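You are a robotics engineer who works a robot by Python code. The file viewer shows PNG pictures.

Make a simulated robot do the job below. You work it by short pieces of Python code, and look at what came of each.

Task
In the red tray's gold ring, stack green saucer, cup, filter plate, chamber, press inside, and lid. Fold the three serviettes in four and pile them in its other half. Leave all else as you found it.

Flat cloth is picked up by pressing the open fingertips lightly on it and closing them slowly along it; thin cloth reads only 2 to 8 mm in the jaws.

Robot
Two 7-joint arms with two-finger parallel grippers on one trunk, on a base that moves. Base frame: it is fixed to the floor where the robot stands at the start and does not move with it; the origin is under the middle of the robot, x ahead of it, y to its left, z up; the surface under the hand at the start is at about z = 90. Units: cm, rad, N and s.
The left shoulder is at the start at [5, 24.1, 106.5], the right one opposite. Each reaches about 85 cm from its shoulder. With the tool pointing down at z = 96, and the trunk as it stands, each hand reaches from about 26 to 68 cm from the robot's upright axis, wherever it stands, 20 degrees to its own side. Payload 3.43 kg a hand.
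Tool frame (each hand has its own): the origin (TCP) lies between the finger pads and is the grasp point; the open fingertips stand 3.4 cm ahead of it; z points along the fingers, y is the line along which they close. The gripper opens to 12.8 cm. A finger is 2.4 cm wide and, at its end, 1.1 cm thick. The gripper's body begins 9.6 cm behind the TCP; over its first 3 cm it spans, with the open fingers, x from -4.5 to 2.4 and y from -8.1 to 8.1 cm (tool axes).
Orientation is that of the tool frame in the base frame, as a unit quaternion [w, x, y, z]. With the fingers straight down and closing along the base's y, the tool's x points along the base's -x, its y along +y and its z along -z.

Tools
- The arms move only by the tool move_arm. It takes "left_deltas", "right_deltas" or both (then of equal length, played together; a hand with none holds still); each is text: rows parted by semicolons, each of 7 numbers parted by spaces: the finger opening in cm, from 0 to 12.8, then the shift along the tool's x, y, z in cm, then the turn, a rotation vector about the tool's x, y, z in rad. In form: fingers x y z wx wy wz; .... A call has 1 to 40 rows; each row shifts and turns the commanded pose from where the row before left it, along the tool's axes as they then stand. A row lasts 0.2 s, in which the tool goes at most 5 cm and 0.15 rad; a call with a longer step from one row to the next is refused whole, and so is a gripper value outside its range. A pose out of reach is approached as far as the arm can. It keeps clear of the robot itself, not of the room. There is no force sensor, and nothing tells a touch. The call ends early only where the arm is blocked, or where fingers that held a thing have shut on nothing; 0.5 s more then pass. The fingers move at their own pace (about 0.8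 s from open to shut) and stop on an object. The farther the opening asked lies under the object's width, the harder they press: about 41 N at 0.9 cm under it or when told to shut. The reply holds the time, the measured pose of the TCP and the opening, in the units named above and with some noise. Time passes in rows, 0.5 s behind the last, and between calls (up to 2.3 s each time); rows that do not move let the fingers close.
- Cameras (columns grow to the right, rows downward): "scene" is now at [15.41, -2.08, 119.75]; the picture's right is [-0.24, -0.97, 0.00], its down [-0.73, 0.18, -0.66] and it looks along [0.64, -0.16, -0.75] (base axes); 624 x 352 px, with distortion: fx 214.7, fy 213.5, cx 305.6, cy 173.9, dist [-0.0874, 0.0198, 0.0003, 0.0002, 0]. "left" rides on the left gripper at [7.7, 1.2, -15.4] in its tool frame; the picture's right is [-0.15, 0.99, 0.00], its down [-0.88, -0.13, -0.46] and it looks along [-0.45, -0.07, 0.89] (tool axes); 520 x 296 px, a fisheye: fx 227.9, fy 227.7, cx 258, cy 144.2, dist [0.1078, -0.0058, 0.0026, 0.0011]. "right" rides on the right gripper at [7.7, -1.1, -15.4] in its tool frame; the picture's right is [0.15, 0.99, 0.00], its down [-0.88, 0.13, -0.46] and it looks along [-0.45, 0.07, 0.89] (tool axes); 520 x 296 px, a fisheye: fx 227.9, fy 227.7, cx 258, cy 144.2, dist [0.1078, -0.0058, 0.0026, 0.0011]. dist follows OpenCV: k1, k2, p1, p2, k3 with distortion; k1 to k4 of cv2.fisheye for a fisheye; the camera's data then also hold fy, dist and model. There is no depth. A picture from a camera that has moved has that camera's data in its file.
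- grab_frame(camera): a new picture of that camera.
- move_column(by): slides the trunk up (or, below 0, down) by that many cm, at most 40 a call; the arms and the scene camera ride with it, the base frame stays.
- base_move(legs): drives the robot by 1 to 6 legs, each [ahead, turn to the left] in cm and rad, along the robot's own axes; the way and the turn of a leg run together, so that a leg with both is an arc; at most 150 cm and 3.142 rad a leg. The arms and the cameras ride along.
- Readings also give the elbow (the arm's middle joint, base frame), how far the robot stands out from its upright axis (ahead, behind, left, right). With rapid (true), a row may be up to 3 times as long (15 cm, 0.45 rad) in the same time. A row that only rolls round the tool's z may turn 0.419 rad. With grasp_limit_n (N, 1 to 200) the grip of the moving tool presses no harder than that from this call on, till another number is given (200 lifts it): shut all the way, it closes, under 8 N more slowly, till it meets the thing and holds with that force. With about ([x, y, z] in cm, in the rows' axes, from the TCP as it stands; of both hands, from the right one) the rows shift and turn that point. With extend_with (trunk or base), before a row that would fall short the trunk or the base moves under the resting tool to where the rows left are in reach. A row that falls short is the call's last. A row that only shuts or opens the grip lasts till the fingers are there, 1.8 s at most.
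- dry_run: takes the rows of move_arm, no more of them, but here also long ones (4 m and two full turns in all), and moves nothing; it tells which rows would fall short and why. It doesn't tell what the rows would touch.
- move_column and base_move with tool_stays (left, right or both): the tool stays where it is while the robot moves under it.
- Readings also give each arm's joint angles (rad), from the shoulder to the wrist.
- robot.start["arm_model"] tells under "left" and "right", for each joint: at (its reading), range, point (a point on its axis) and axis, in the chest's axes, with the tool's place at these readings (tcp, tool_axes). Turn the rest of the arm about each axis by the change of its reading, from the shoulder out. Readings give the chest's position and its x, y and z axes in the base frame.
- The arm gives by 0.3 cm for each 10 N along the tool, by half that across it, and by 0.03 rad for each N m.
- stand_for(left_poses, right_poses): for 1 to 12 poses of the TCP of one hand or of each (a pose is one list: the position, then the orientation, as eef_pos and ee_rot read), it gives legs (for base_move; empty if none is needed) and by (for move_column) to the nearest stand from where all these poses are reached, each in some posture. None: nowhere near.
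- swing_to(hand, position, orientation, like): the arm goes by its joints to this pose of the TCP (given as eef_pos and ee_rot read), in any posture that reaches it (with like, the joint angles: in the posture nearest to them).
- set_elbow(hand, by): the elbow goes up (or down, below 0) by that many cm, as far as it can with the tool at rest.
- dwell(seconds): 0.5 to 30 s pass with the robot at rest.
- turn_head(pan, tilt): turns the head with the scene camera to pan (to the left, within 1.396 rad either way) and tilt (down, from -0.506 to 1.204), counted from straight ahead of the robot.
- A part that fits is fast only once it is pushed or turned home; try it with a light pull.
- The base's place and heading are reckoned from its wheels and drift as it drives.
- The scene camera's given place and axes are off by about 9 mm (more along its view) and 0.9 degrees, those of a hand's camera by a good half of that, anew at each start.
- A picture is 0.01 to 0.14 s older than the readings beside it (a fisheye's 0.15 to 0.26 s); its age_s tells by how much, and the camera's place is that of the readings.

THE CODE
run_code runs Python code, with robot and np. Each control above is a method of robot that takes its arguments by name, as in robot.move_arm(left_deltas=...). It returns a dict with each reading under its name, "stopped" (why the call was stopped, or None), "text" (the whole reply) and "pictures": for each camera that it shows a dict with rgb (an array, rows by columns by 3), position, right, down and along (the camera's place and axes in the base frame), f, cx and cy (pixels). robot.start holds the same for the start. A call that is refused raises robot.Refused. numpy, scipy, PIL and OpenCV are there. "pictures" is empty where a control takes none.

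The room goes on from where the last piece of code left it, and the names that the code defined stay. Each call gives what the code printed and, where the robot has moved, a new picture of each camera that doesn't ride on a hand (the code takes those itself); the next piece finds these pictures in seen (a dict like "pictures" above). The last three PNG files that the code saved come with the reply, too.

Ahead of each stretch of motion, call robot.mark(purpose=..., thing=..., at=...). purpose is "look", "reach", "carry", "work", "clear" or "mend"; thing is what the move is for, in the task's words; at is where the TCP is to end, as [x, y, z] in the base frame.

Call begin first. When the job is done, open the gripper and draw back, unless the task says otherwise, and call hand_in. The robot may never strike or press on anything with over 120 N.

Request:
begin()

```text
The code runs in /workdir/runs/start0.
time: 0.0
left_eef_pos: [43.67, 6.14, 108.59]
left_ee_rot: [0.001, -0.002, 1.0, -0.001]
left_width: 12.81
left_joint angles: [2.314, 0.286, -1.805, 1.37, -0.876, 1.714, -2.089]
left_elbow: [27.6, 31.0, 126.6]
right_eef_pos: [31.81, -19.42, 111.67]
right_ee_rot: [0.0, 0.001, 1.0, 0.001]
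right_width: 12.81
right_joint angles: [2.69, 0.752, -1.948, 1.861, -0.702, 1.777, -2.096]
right_elbow: [16.1, -43.9, 127.6]
trunk travel left (down, up): [-23.6, 16.5]
robot x, y, heading: [0.1, -0.08, -0.002]
stands out: [48.0, 28.0, 38.0, 51.0]
chest position: [-0.0, -0.0, 106.46]
chest axes: [[1.0, 0.0, 0.0], [0.0, 1.0, 0.0], [0.0, 0.0, 1.0]]
head pan, tilt: [-0.243, 0.85]
at 0 s; pictures: scene
```

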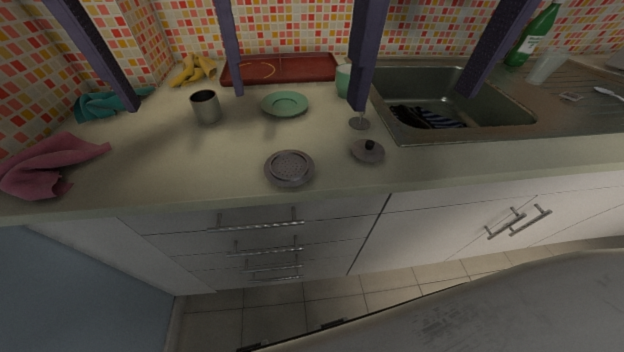

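```python
from PIL import Image
import cv2, json
print(robot.start.keys())
print(robot.start['text'] if 'text' in robot.start else '')
print(robot.start['arm_model'])
pics={}
for c in ['scene','left','right']:
    r=robot.grab_frame(camera=c)
    p=r['pictures'][c]
    pics[c]=p
    print(c,{k:v for k,v in p.items() if k!='rgb'})
    im=Image.fromarray(p['rgb'])
    im.resize((im.width*3,im.height*3),Image.LANCZOS).save(f'{c}0.png')
```

```text
dict_keys(['stopped', 'text', 'time', 'left_eef_pos', 'left_ee_rot', 'left_width', 'left_joint angles', 'left_elbow', 'right_eef_pos', 'right_ee_rot', 'right_width', 'right_joint angles', 'right_elbow', 'trunk travel left (down, up)', 'robot x, y, heading', 'stands out', 'chest position', 'chest axes', 'head pan, tilt', 'pictures', 'arm_model'])
time: 0.0
left_eef_pos: [43.67, 6.14, 108.59]
left_ee_rot: [0.001, -0.002, 1.0, -0.001]
left_width: 12.81
left_joint angles: [2.314, 0.286, -1.805, 1.37, -0.876, 1.714, -2.089]
left_elbow: [27.6, 31.0, 126.6]
right_eef_pos: [31.81, -19.42, 111.67]
right_ee_rot: [0.0, 0.001, 1.0, 0.001]
right_width: 12.81
right_joint angles: [2.69, 0.752, -1.948, 1.861, -0.702, 1.777, -2.096]
right_elbow: [16.1, -43.9, 127.6]
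trunk travel left (down, up): [-23.6, 16.5]
robot x, y, heading: [0.1, -0.08, -0.002]
stands out: [48.0, 28.0, 38.0, 51.0]
chest position: [-0.0, -0.0, 106.46]
chest axes: [[1.0, 0.0, 0.0], [0.0, 1.0, 0.0], [0.0, 0.0, 1.0]]
head pan, tilt: [-0.243, 0.85]
{'left': {'at': [2.31396, 0.28623, -1.80502, 1.37026, -0.8765, 1.71322, -2.08916], 'range': [[-1.15192, 2.96706], [-0.40143, 2.56563], [-2.56563, 2.56563], [0.03491, 2.51327], [-2.86234, 2.86234], [-2.00713, 2.00713], [-3.00197, 3.00197]], 'point': [[5.0, 17.68, 0.0], [5.0, 24.12, 0.0], [11.57, 26.74, 6.04], [27.62, 31.0, 20.15], [33.59, 23.69, 22.8], [43.64, 6.18, 25.74], [43.65, 6.17, 20.24]], 'axis': [[0.0, -1.0, 0.0], [-0.6767, 0.0, 0.7363], [-0.7063, -0.2823, -0.6491], [0.6099, 0.2227, -0.7605], [-0.4928, 0.8582, -0.1439], [0.8672, 0.498, 0.0], [-0.001, 0.0017, 1.0]], 'slides': [False, False, False, False, False, False, False], 'tcp': [43.66, 6.14, 2.14], 'tool_axes': [[-1.0, -0.0029, -0.0009], [-0.0029, 1.0, -0.0017], [0.001, -0.0017, -1.0]]}, 'right': {'at': [2.6892, 0.75136, -1.94779, 1.86122, -0.70145, 1.7764, -2.09562], 'range': [[-1.15192, 2.96706], [-0.40143, 2.56563], [-2.56563, 2.56563], [0.03491, 2.51327], [-2.86234, 2.86234], [-2.00713, 2.00713], [-3.00197, 3.00197]], 'point': [[5.0, -17.67, 0.0], [5.0, -24.11, 0.0], [7.97, -30.46, 6.11], [16.12, -43.92, 21.19], [21.8, -36.71, 24.65], [31.83, -19.44, 28.83], [31.82, -19.44, 23.33]], 'axis': [[0.0, -1.0, 0.0], [0.8994, 0.0, -0.4371], [0.3194, -0.6827, 0.6572], [-0.7264, 0.269, 0.6324], [0.4916, 0.8465, 0.2047], [-0.8649, 0.502, 0.001], [-0.0006, 0.001, -1.0]], 'slides': [False, False, False, False, False, False, False], 'tcp': [31.81, -19.42, 5.23], 'tool_axes': [[-1.0, 0.0011, 0.0007], [0.0011, 1.0, 0.001], [-0.0006, 0.001, -1.0]]}}
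scene {'position': array([ 15.41,  -2.08, 119.75]), 'right': array([-0.2398, -0.9708,  0.    ]), 'down': array([-0.7294,  0.1802, -0.6599]), 'along': array([ 0.6406, -0.1583, -0.7514]), 'f': 214.7, 'cx': 305.6, 'cy': 173.9, 'fy': 213.5, 'dist': array([-0.0874,  0.0198,  0.0003,  0.0002,  0.    ]), 'model': 'radial', 'age_s': 0.026}
left {'position': array([ 35.87,   7.29, 123.95]), 'right': array([ 1.426e-01,  9.897e-01, -4.000e-04]), 'down': array([ 0.8805, -0.1266,  0.4569]), 'along': array([ 0.4521, -0.0656, -0.8895]), 'f': 227.9, 'cx': 258.0, 'cy': 144.2, 'fy': 227.7, 'dist': array([ 0.1078, -0.0058,  0.0026,  0.0011]), 'model': 'fisheye', 'age_s': 0.218}
right {'position': array([ 24.04, -20.52, 127.09]), 'right': array([-0.1464,  0.9892,  0.0021]), 'down': array([0.8806, 0.1294, 0.4559]), 'along': array([ 0.4507,  0.0685, -0.8901]), 'f': 227.9, 'cx': 258.0, 'cy': 144.2, 'fy': 227.7, 'dist': array([ 0.1078, -0.0058,  0.0026,  0.0011]), 'model': 'fisheye', 'age_s': 0.233}
at 0 s; pictures: scene0.png, left0.png, right0.png
```

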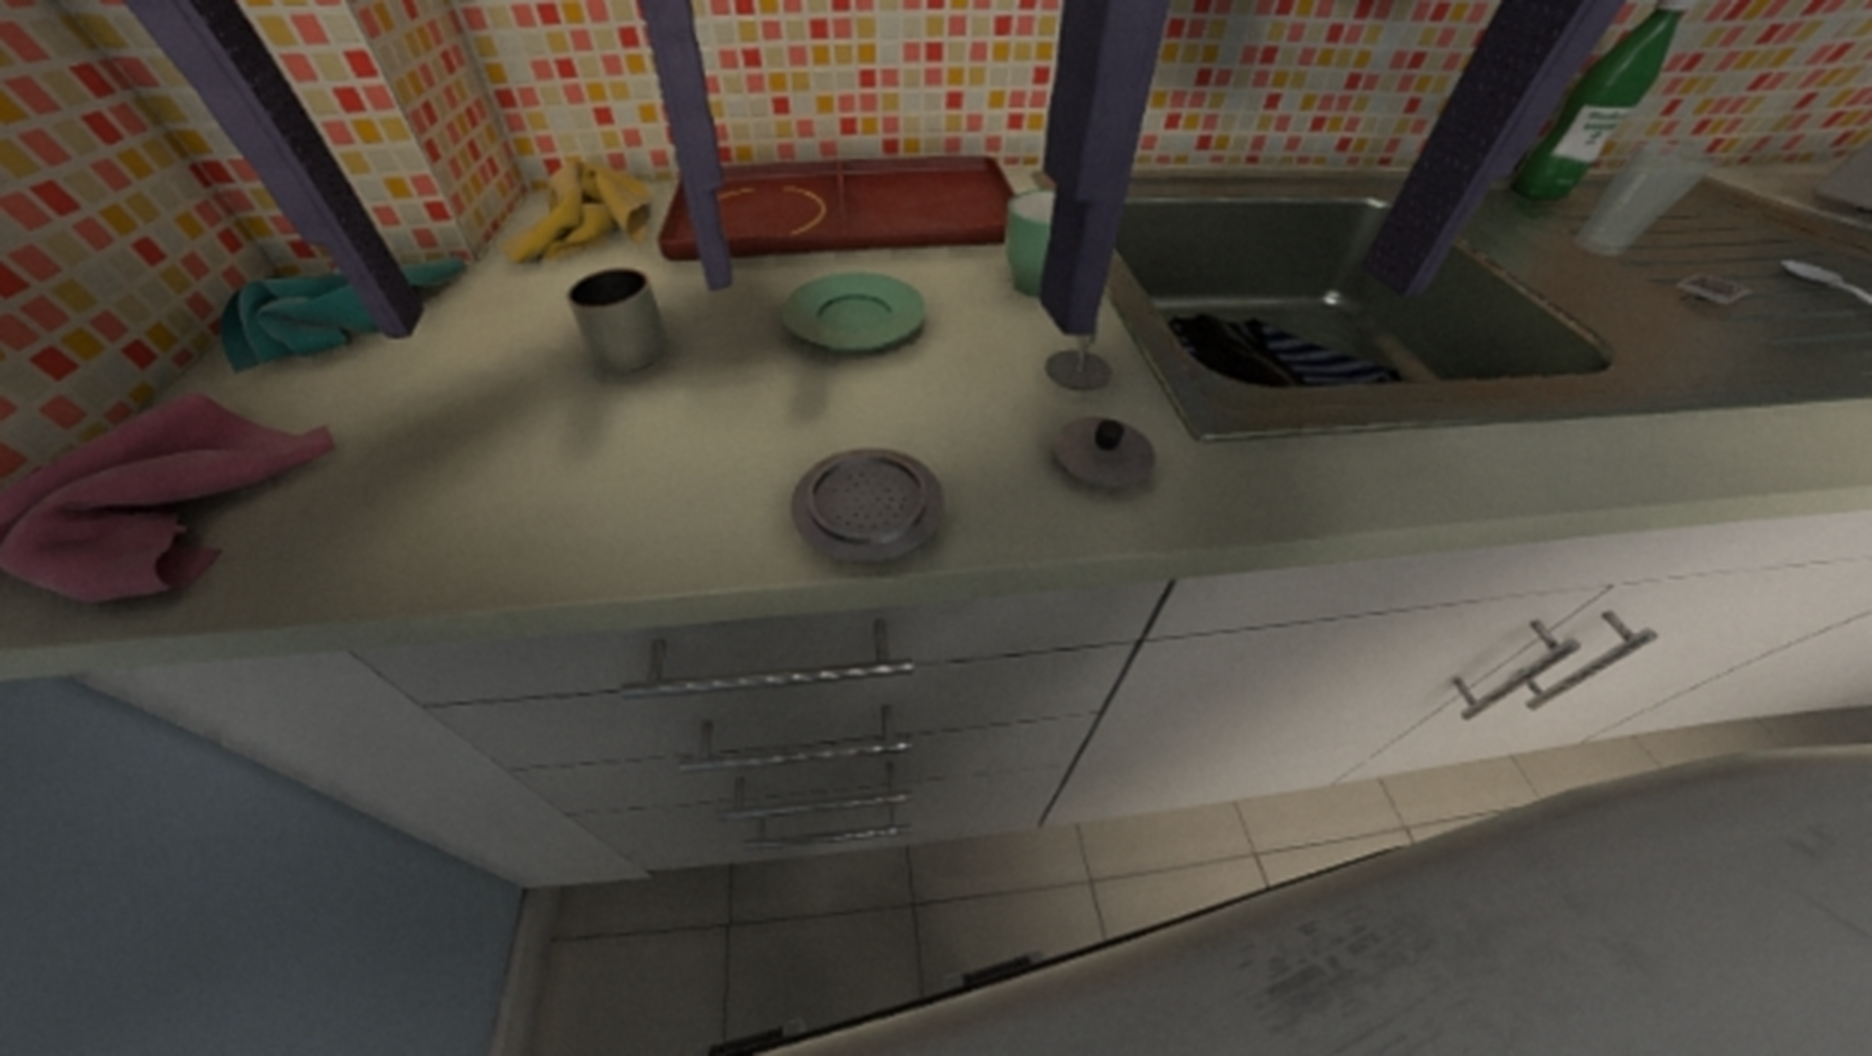

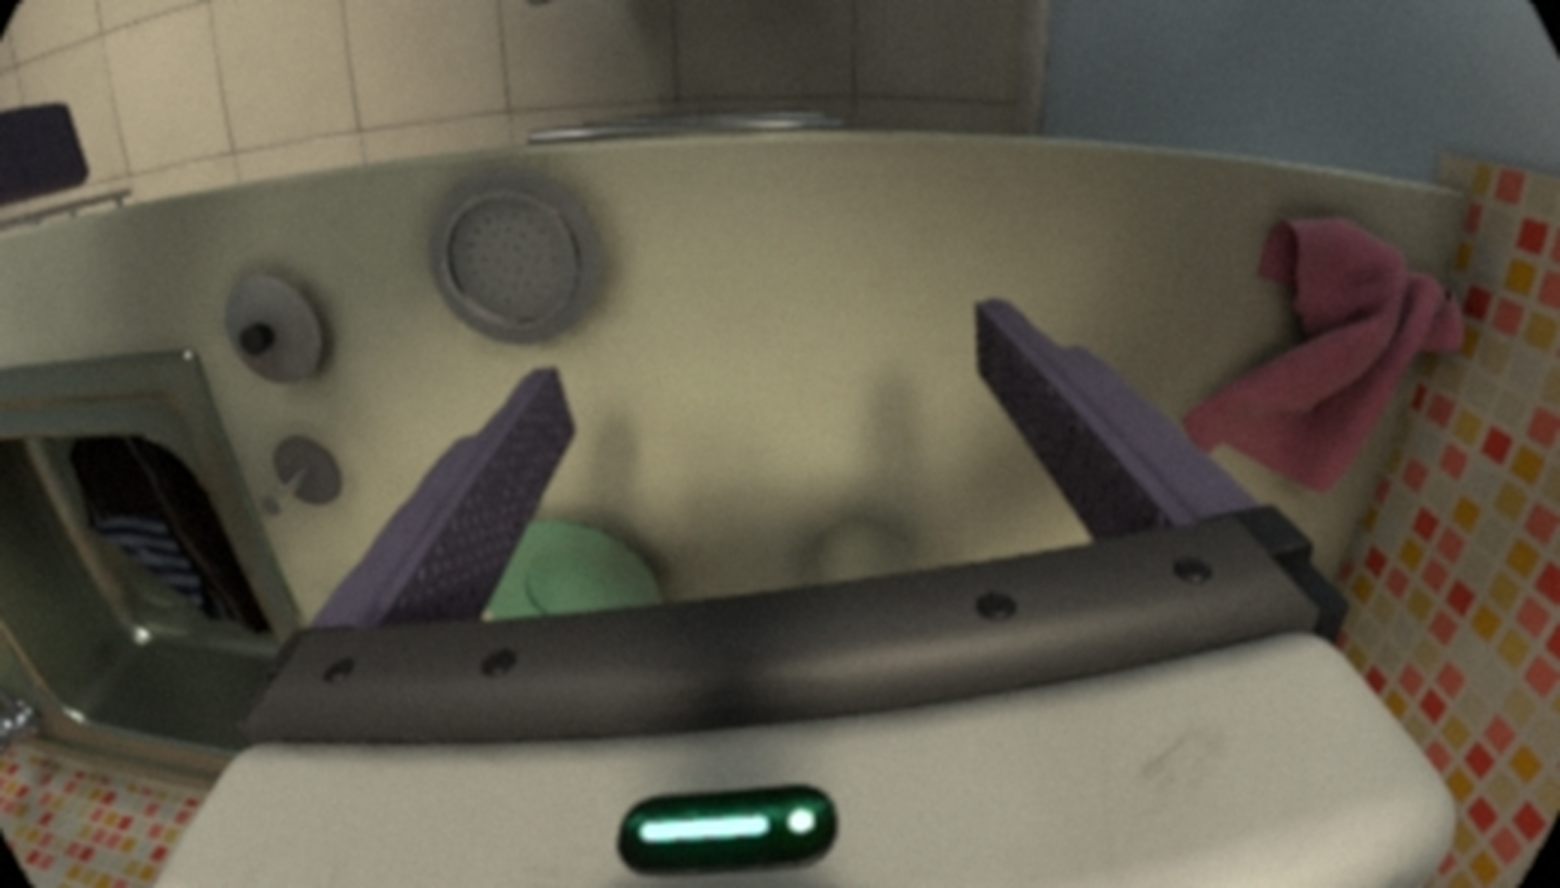

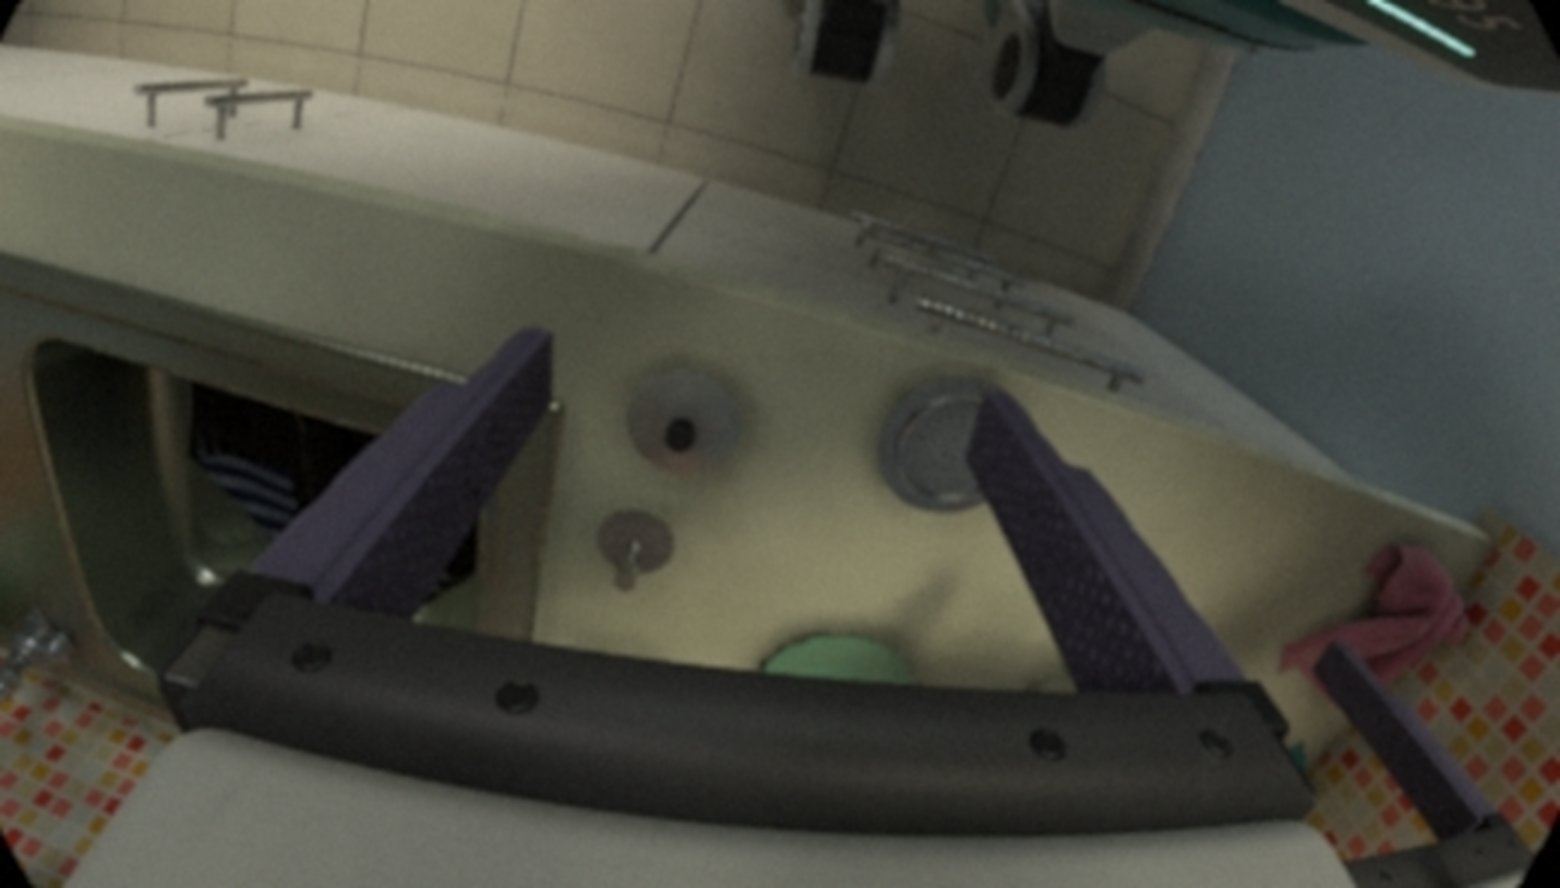

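```python
from scipy.spatial.transform import Rotation as Rot
def ray(p,u,v):
    K=np.array([[p['f'],0,p['cx']],[0,p.get('fy',p['f']),p['cy']],[0,0,1.]])
    pt=np.array([[[u,v]]],float)
    if p['model']=='fisheye':
        x=cv2.fisheye.undistortPoints(pt,K,np.array(p['dist'],float))[0,0]
    else:
        x=cv2.undistortPointsIter(pt,K,np.array(p['dist'],float),None,None,(3,50,1e-9))[0,0]
    d=x[0]*np.array(p['right'])+x[1]*np.array(p['down'])+np.array(p['along'])
    return np.array(p['position'],float),d/np.linalg.norm(d)
def hit(p,u,v,z=90):
    o,d=ray(p,u,v); return o+d*(z-o[2])/d[2]
def proj(p,P):
    P=np.atleast_2d(np.array(P,float))-np.array(p['position'])
    c=np.stack([P@p['right'],P@p['down'],P@p['along']],1)
    if p['model']=='fisheye':
        r=np.hypot(c[:,0],c[:,1]); th=np.arctan2(r,c[:,2]); k=p['dist']
        td=th*(1+k[0]*th**2+k[1]*th**4+k[2]*th**6+k[3]*th**8)
        s=td/np.maximum(r,1e-9)
        return np.stack([p['f']*c[:,0]*s+p['cx'],p['fy']*c[:,1]*s+p['cy']],1)
    x=c[:,0]/c[:,2]; y=c[:,1]/c[:,2]; r2=x*x+y*y; k=p['dist']
    f=1+k[0]*r2+k[1]*r2**2+k[4]*r2**3
    xd=x*f+2*k[2]*x*y+k[3]*(r2+2*x*x); yd=y*f+k[2]*(r2+2*y*y)+2*k[3]*x*y
    uv=np.stack([p['f']*xd+p['cx'],p['fy']*yd+p['cy']],1)
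    uv[(c[:,2]<=0)|(r2>4.5)]=-1e4
    return uv
def tri(*obs):
    A=np.zeros((3,3));b=np.zeros(3);rs=[]
    for p,u,v in obs:
        o,d=ray(p,u,v);M=np.eye(3)-np.outer(d,d);A+=M;b+=M@o;rs.append((o,M))
    X=np.linalg.solve(A,b)
    return X,[round(float(np.linalg.norm(M@(X-o))),2) for o,M in rs]
def ortho(p,x0,x1,y0,y1,z=90,s=12,name=None,grid=5):
    # top view: up=+x, left=+y
    xs=np.arange(x1,x0,-1/s); ys=np.arange(y1,y0,-1/s)
    X,Y=np.meshgrid(xs,ys,indexing='ij')
    uv=proj(p,np.stack([X.ravel(),Y.ravel(),np.full(X.size,z)],1)).reshape(*X.shape,2).astype(np.float32)
    im=cv2.remap(p['rgb'],uv[...,0],uv[...,1],cv2.INTER_CUBIC)
    im=np.ascontiguousarray(im)
    if grid:
        ov=im.copy()
        for x in np.arange(np.ceil(x0/grid)*grid,x1,grid):
            r=int(round((x1-x)*s)); cv2.line(ov,(0,r),(im.shape[1],r),(255,255,255),1)
        for y in np.arange(np.ceil(y0/grid)*grid,y1,grid):
            c=int(round((y1-y)*s)); cv2.line(ov,(c,0),(c,im.shape[0]),(255,255,255),1)
        im=cv2.addWeighted(im,.78,ov,.22,0)
        for x in np.arange(np.ceil(x0/grid)*grid,x1,grid):
            r=int(round((x1-x)*s)); cv2.putText(im,f'{x:.0f}',(2,r-2),0,.45,(0,255,255),1)
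        for y in np.arange(np.ceil(y0/grid)*grid,y1,grid):
            c=int(round((y1-y)*s)); cv2.putText(im,f'{y:.0f}',(c+2,12),0,.45,(0,255,255),1)
    if name: Image.fromarray(im).save(name)
    return im
def crop(p,u0,v0,u1,v1,k=6,name='crop.png',gain=1.0):
    a=p['rgb'][v0:v1,u0:u1]
    a=cv2.resize(a,None,fx=k,fy=k,interpolation=cv2.INTER_CUBIC)
    a=np.clip(a.astype(float)*gain,0,255).astype(np.uint8)
    for u in range((u0//10+1)*10,u1,10):
        c=int((u-u0+.5)*k); cv2.line(a,(c,0),(c,6),(0,255,255),1)
        if u%20==0: cv2.putText(a,str(u),(c-12,18),0,.4,(0,255,255),1)
    for v in range((v0//10+1)*10,v1,10):
        r=int((v-v0+.5)*k); cv2.line(a,(0,r),(6,r),(0,255,255),1)
        if v%20==0: cv2.putText(a,str(v),(8,r+4),0,.4,(0,255,255),1)
    if name: Image.fromarray(a).save(name)
    return a
def avg(cam,n=6):
    ps=[robot.grab_frame(camera=cam)['pictures'][cam] for i in range(n)]
    p=dict(ps[-1]); p['rgb']=np.mean([q['rgb'].astype(float) for q in ps],0).round().astype(np.uint8)
    return p
S0=avg('scene');L0=avg('left');R0=avg('right')
ortho(S0,25,95,-50,55,90,14,'o.png')
crop(S0,170,40,410,200,7,'c.png',1.3)
```

```text
at 0 s; pictures: o.png, c.png
```

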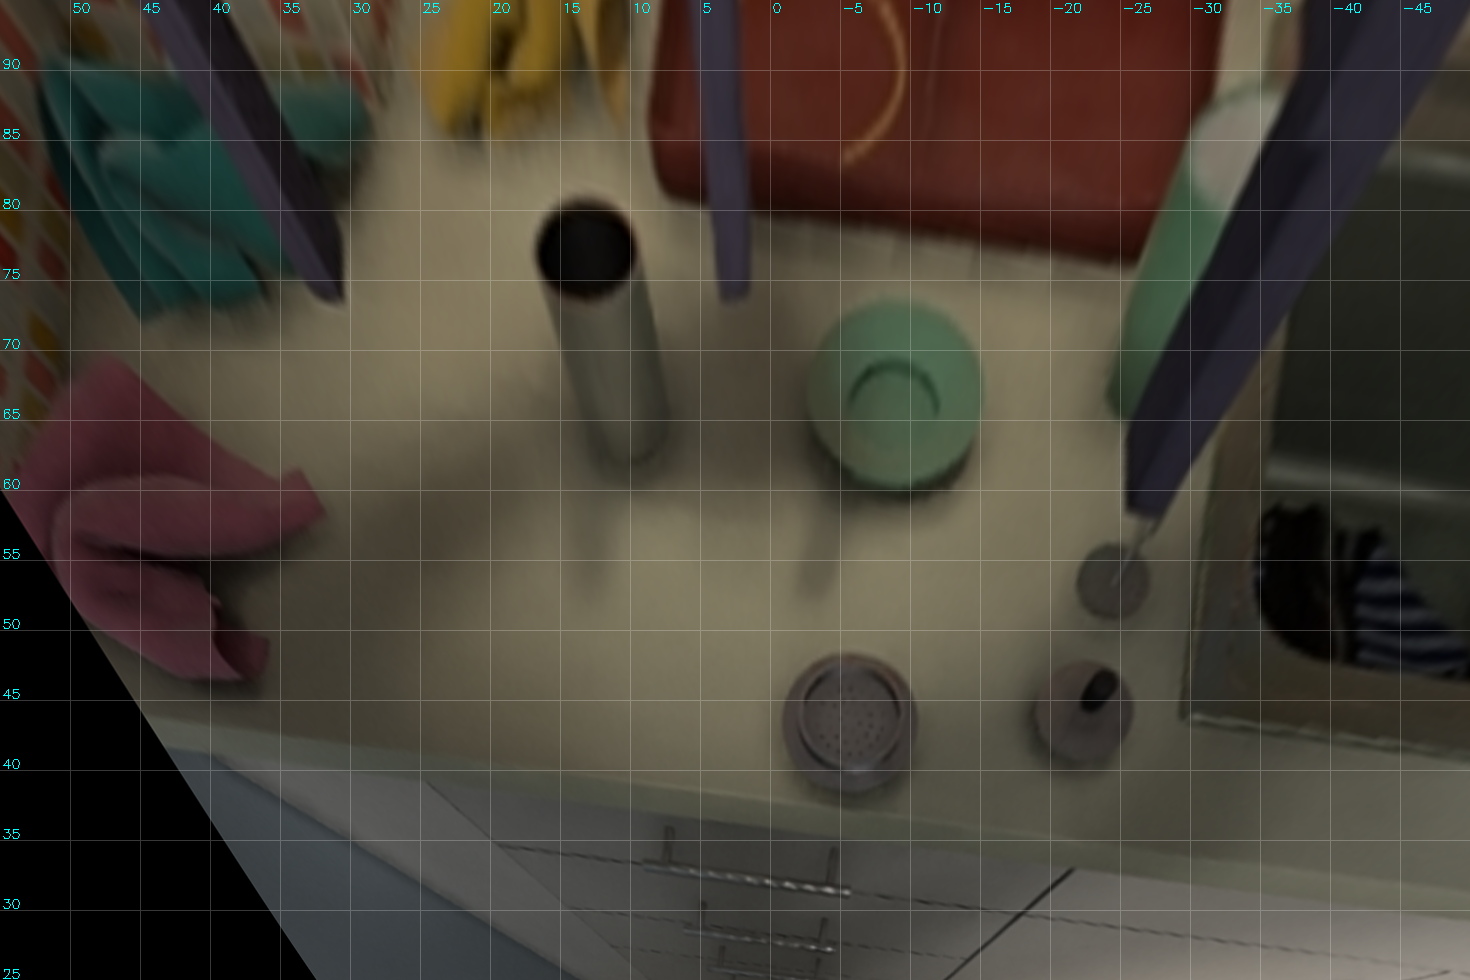

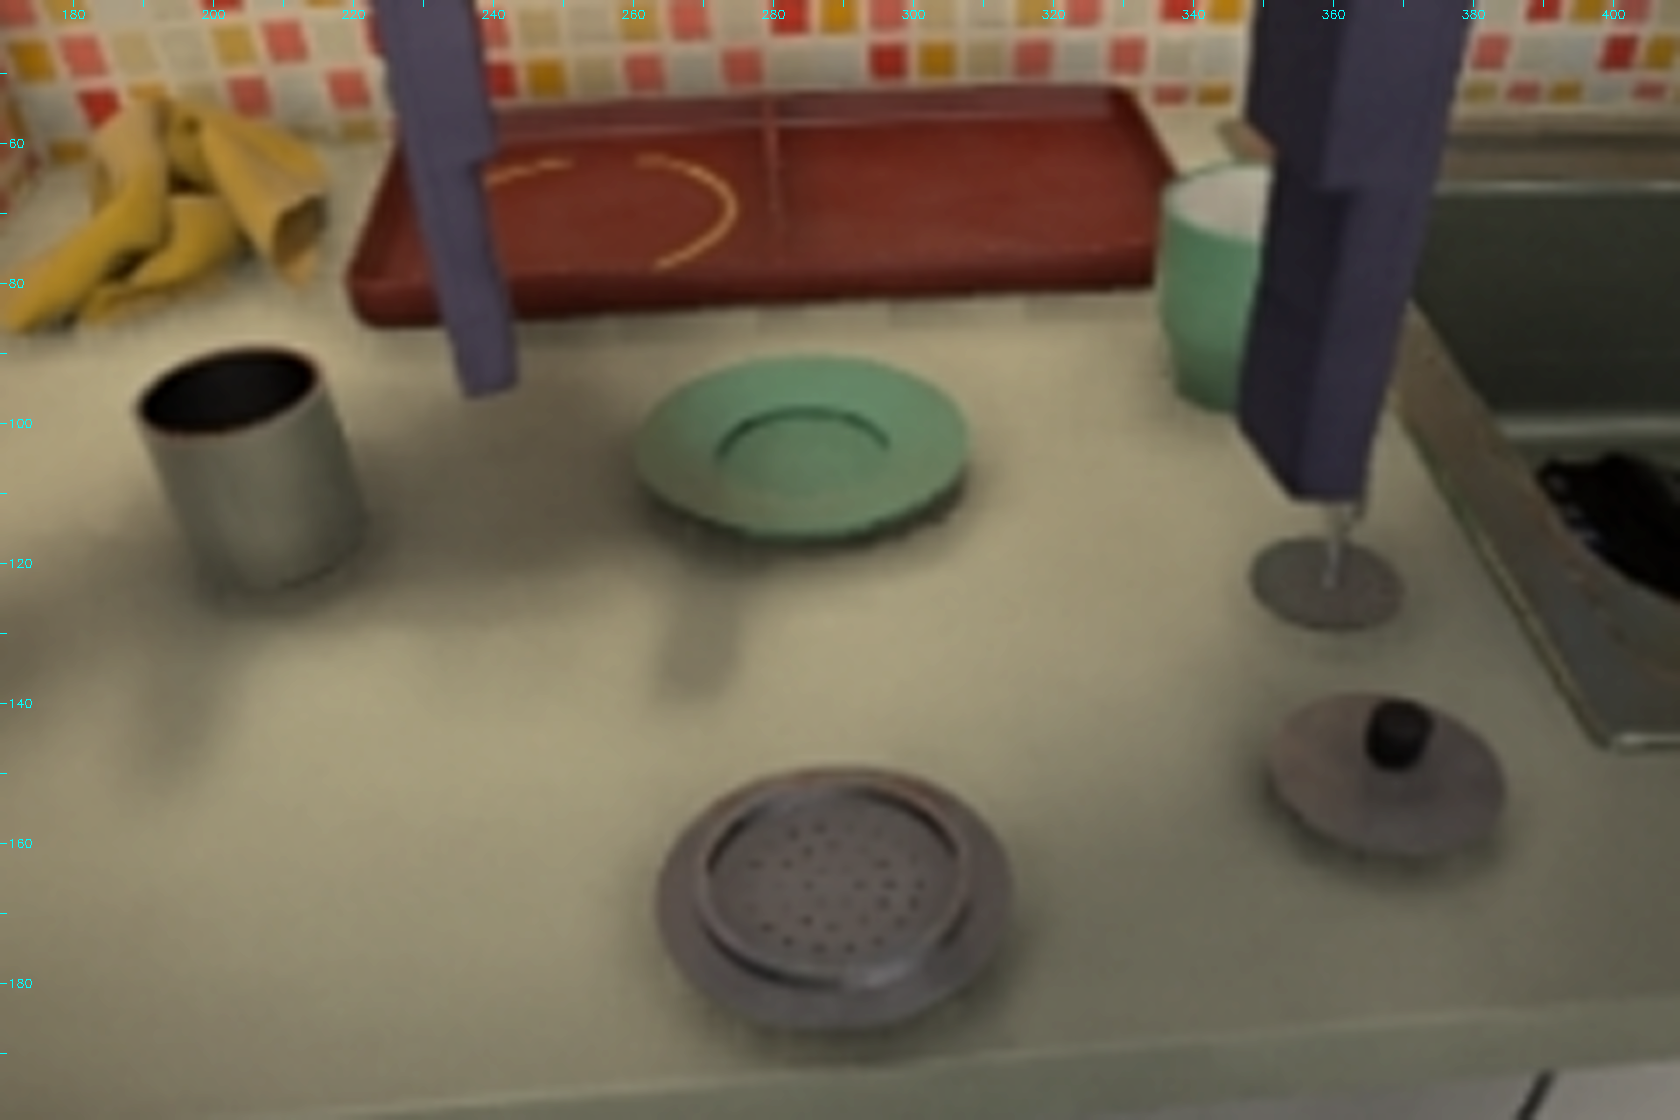

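```python
robot.mark(purpose="look",thing="serviettes",at=[43.67,6.14,108.59])
r=robot.turn_head(pan=0.45,tilt=0.55)
print(r['text'])
S1=avg('scene')
print({k:v for k,v in S1.items() if k!='rgb'})
crop(S1,0,0,624,352,3,'c.png',1.3);
```

```text
time: 1.5
left_eef_pos: [43.67, 6.14, 108.59]
left_ee_rot: [0.001, -0.002, 1.0, -0.001]
left_width: 12.81
left_joint angles: [2.314, 0.286, -1.805, 1.37, -0.876, 1.714, -2.089]
left_elbow: [27.6, 31.0, 126.6]
right_eef_pos: [31.81, -19.42, 111.67]
right_ee_rot: [0.0, 0.001, 1.0, 0.001]
right_width: 12.81
right_joint angles: [2.69, 0.752, -1.948, 1.861, -0.702, 1.777, -2.096]
right_elbow: [16.1, -43.9, 127.6]
trunk travel left (down, up): [-23.6, 16.5]
robot x, y, heading: [0.1, -0.08, -0.002]
stands out: [48.0, 28.0, 38.0, 51.0]
chest position: [-0.0, -0.0, 106.46]
chest axes: [[1.0, 0.0, 0.0], [0.0, 1.0, 0.0], [0.0, 0.0, 1.0]]
head pan, tilt: [0.45, 0.55]
{'position': array([ 16.07,   4.38, 122.59]), 'right': array([ 0.4354, -0.9003,  0.    ]), 'down': array([-0.4704, -0.2275, -0.8526]), 'along': array([ 0.7676,  0.3712, -0.5225]), 'f': 214.7, 'cx': 305.6, 'cy': 173.9, 'fy': 213.5, 'dist': array([-0.0874,  0.0198,  0.0003,  0.0002,  0.    ]), 'model': 'radial', 'age_s': 0.025}
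at 1 s; pictures: scene, c.png
```

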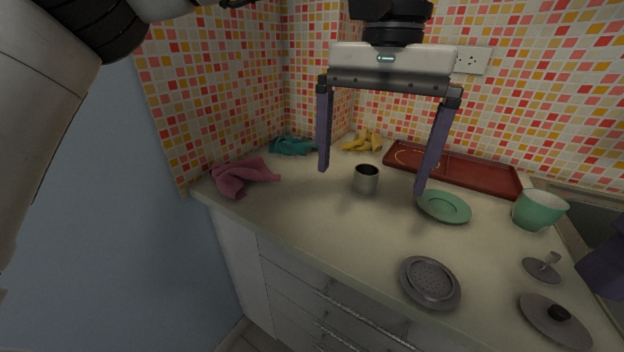

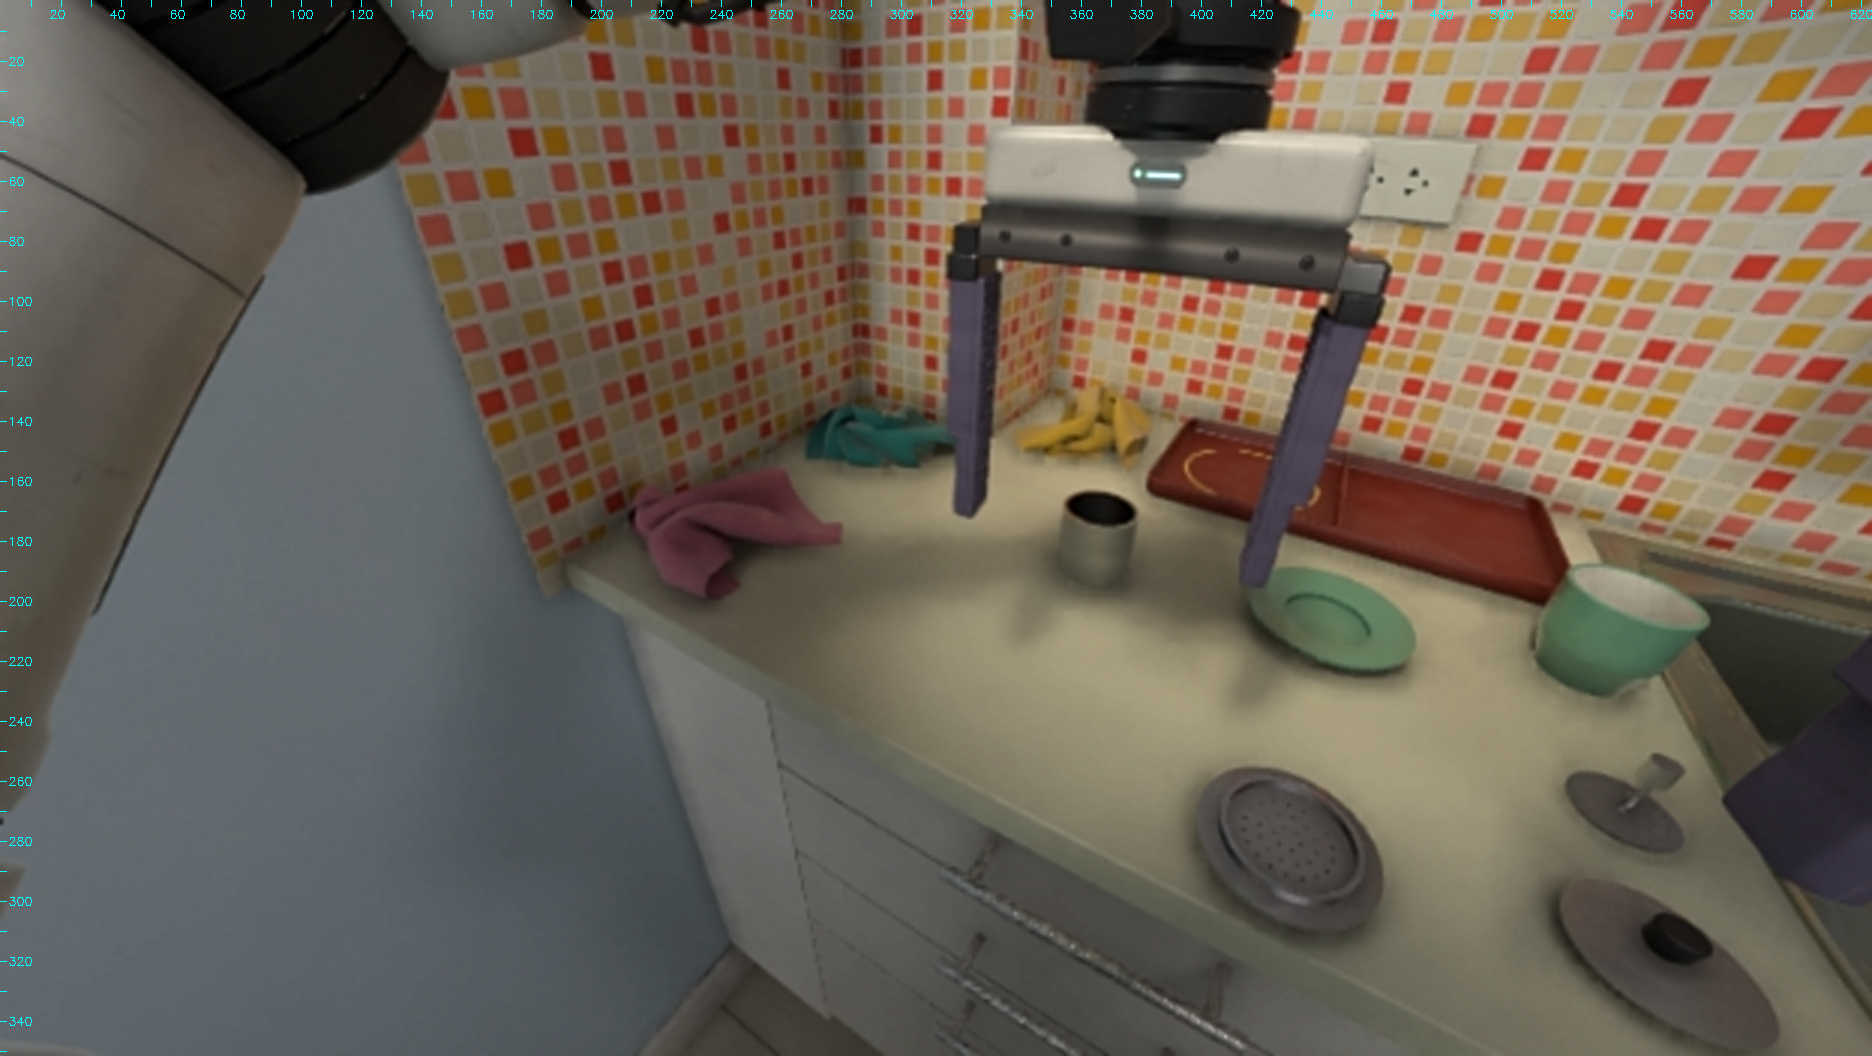

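```python
robot.mark(purpose="look",thing="room above the tray",at=[43.67,6.14,108.59])
r=robot.turn_head(pan=-0.6,tilt=0.25)
S2=avg('scene')
print({k:v for k,v in S2.items() if k!='rgb'})
crop(S2,0,0,624,352,3,'c.png',1.3);
```

```text
{'position': array([ 15.73,  -5.98, 125.7 ]), 'right': array([-0.5657, -0.8246,  0.    ]), 'down': array([-0.2042,  0.1401, -0.9688]), 'along': array([ 0.7989, -0.5481, -0.2476]), 'f': 214.7, 'cx': 305.6, 'cy': 173.9, 'fy': 213.5, 'dist': array([-0.0874,  0.0198,  0.0003,  0.0002,  0.    ]), 'model': 'radial', 'age_s': 0.032}
at 3 s; pictures: scene, c.png
```

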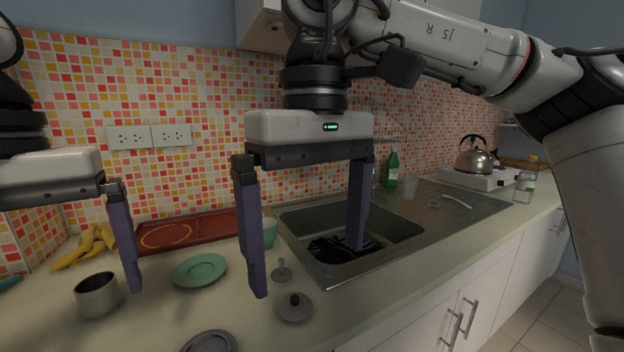

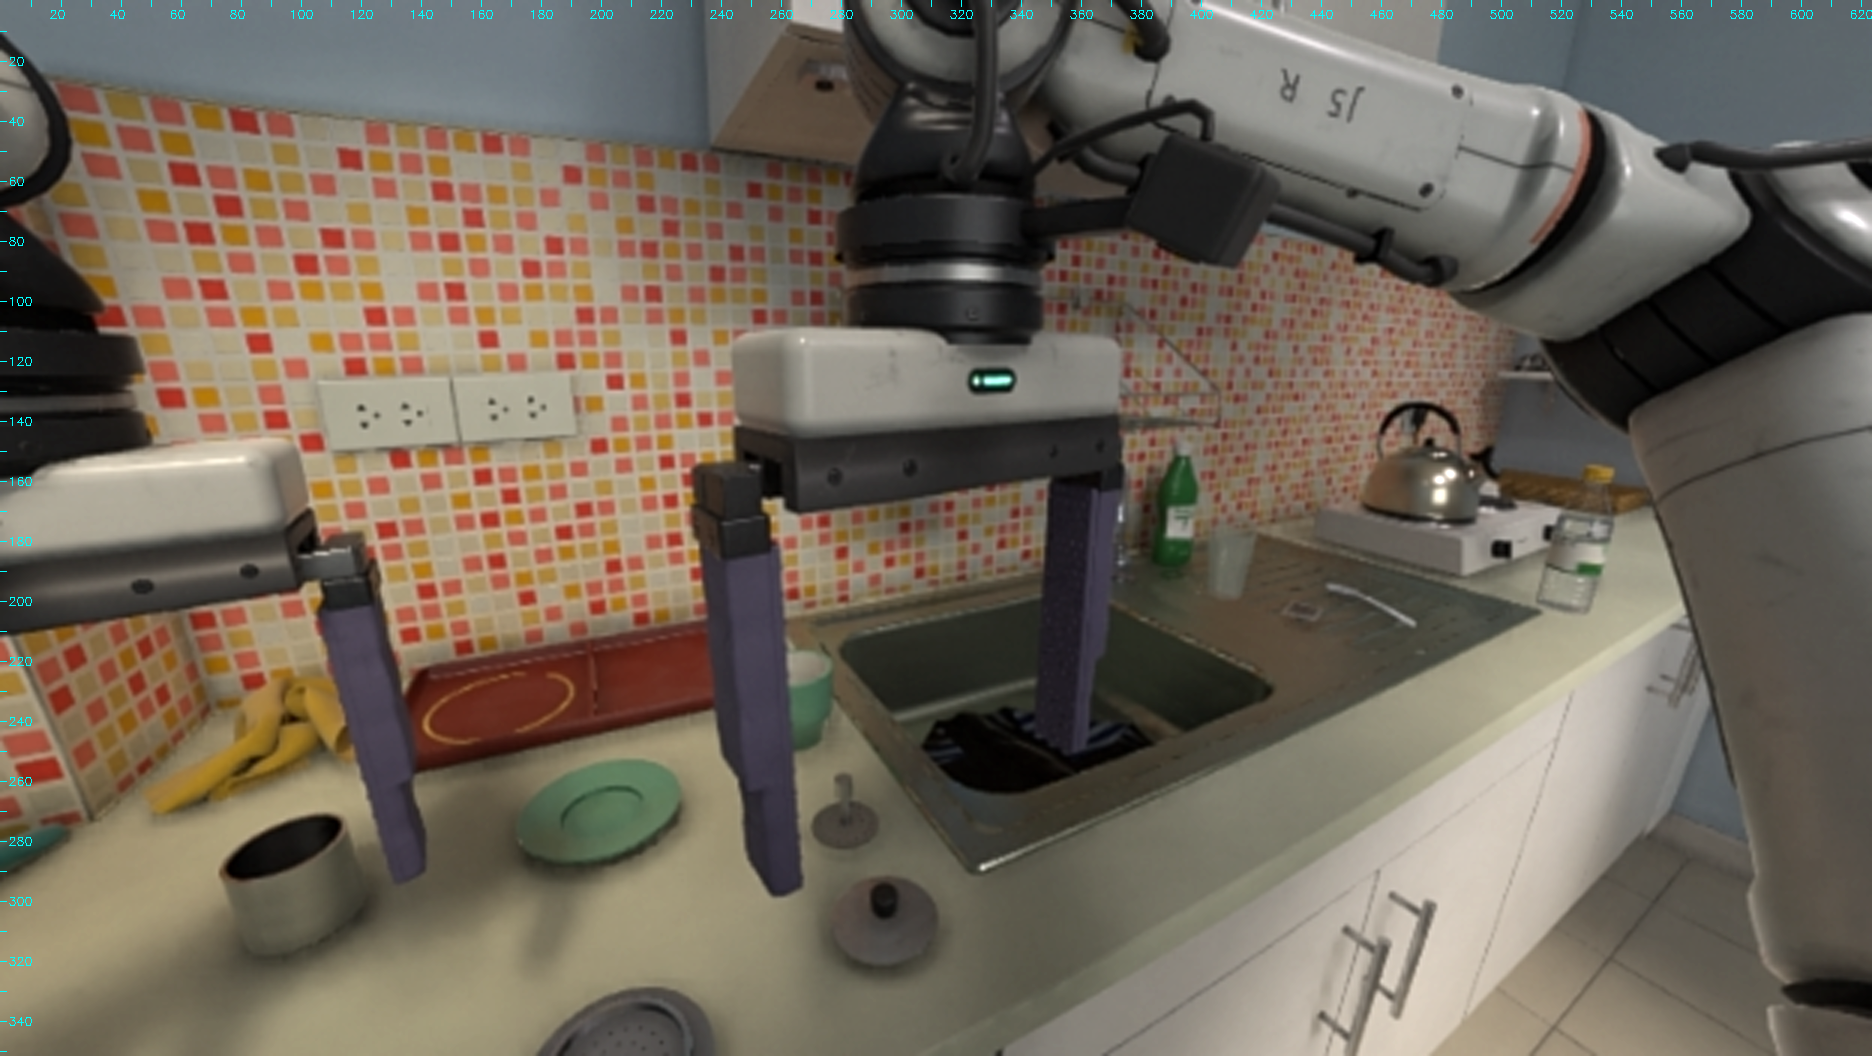

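```python
crop(L0,40,40,240,215,7,'a.png',1.4);
crop(R0,160,100,360,235,7,'b.png',1.6);
crop(S1,340,120,624,352,5,'c.png',1.3);
```

```text
at 3 s; pictures: a.png, b.png, c.png
```

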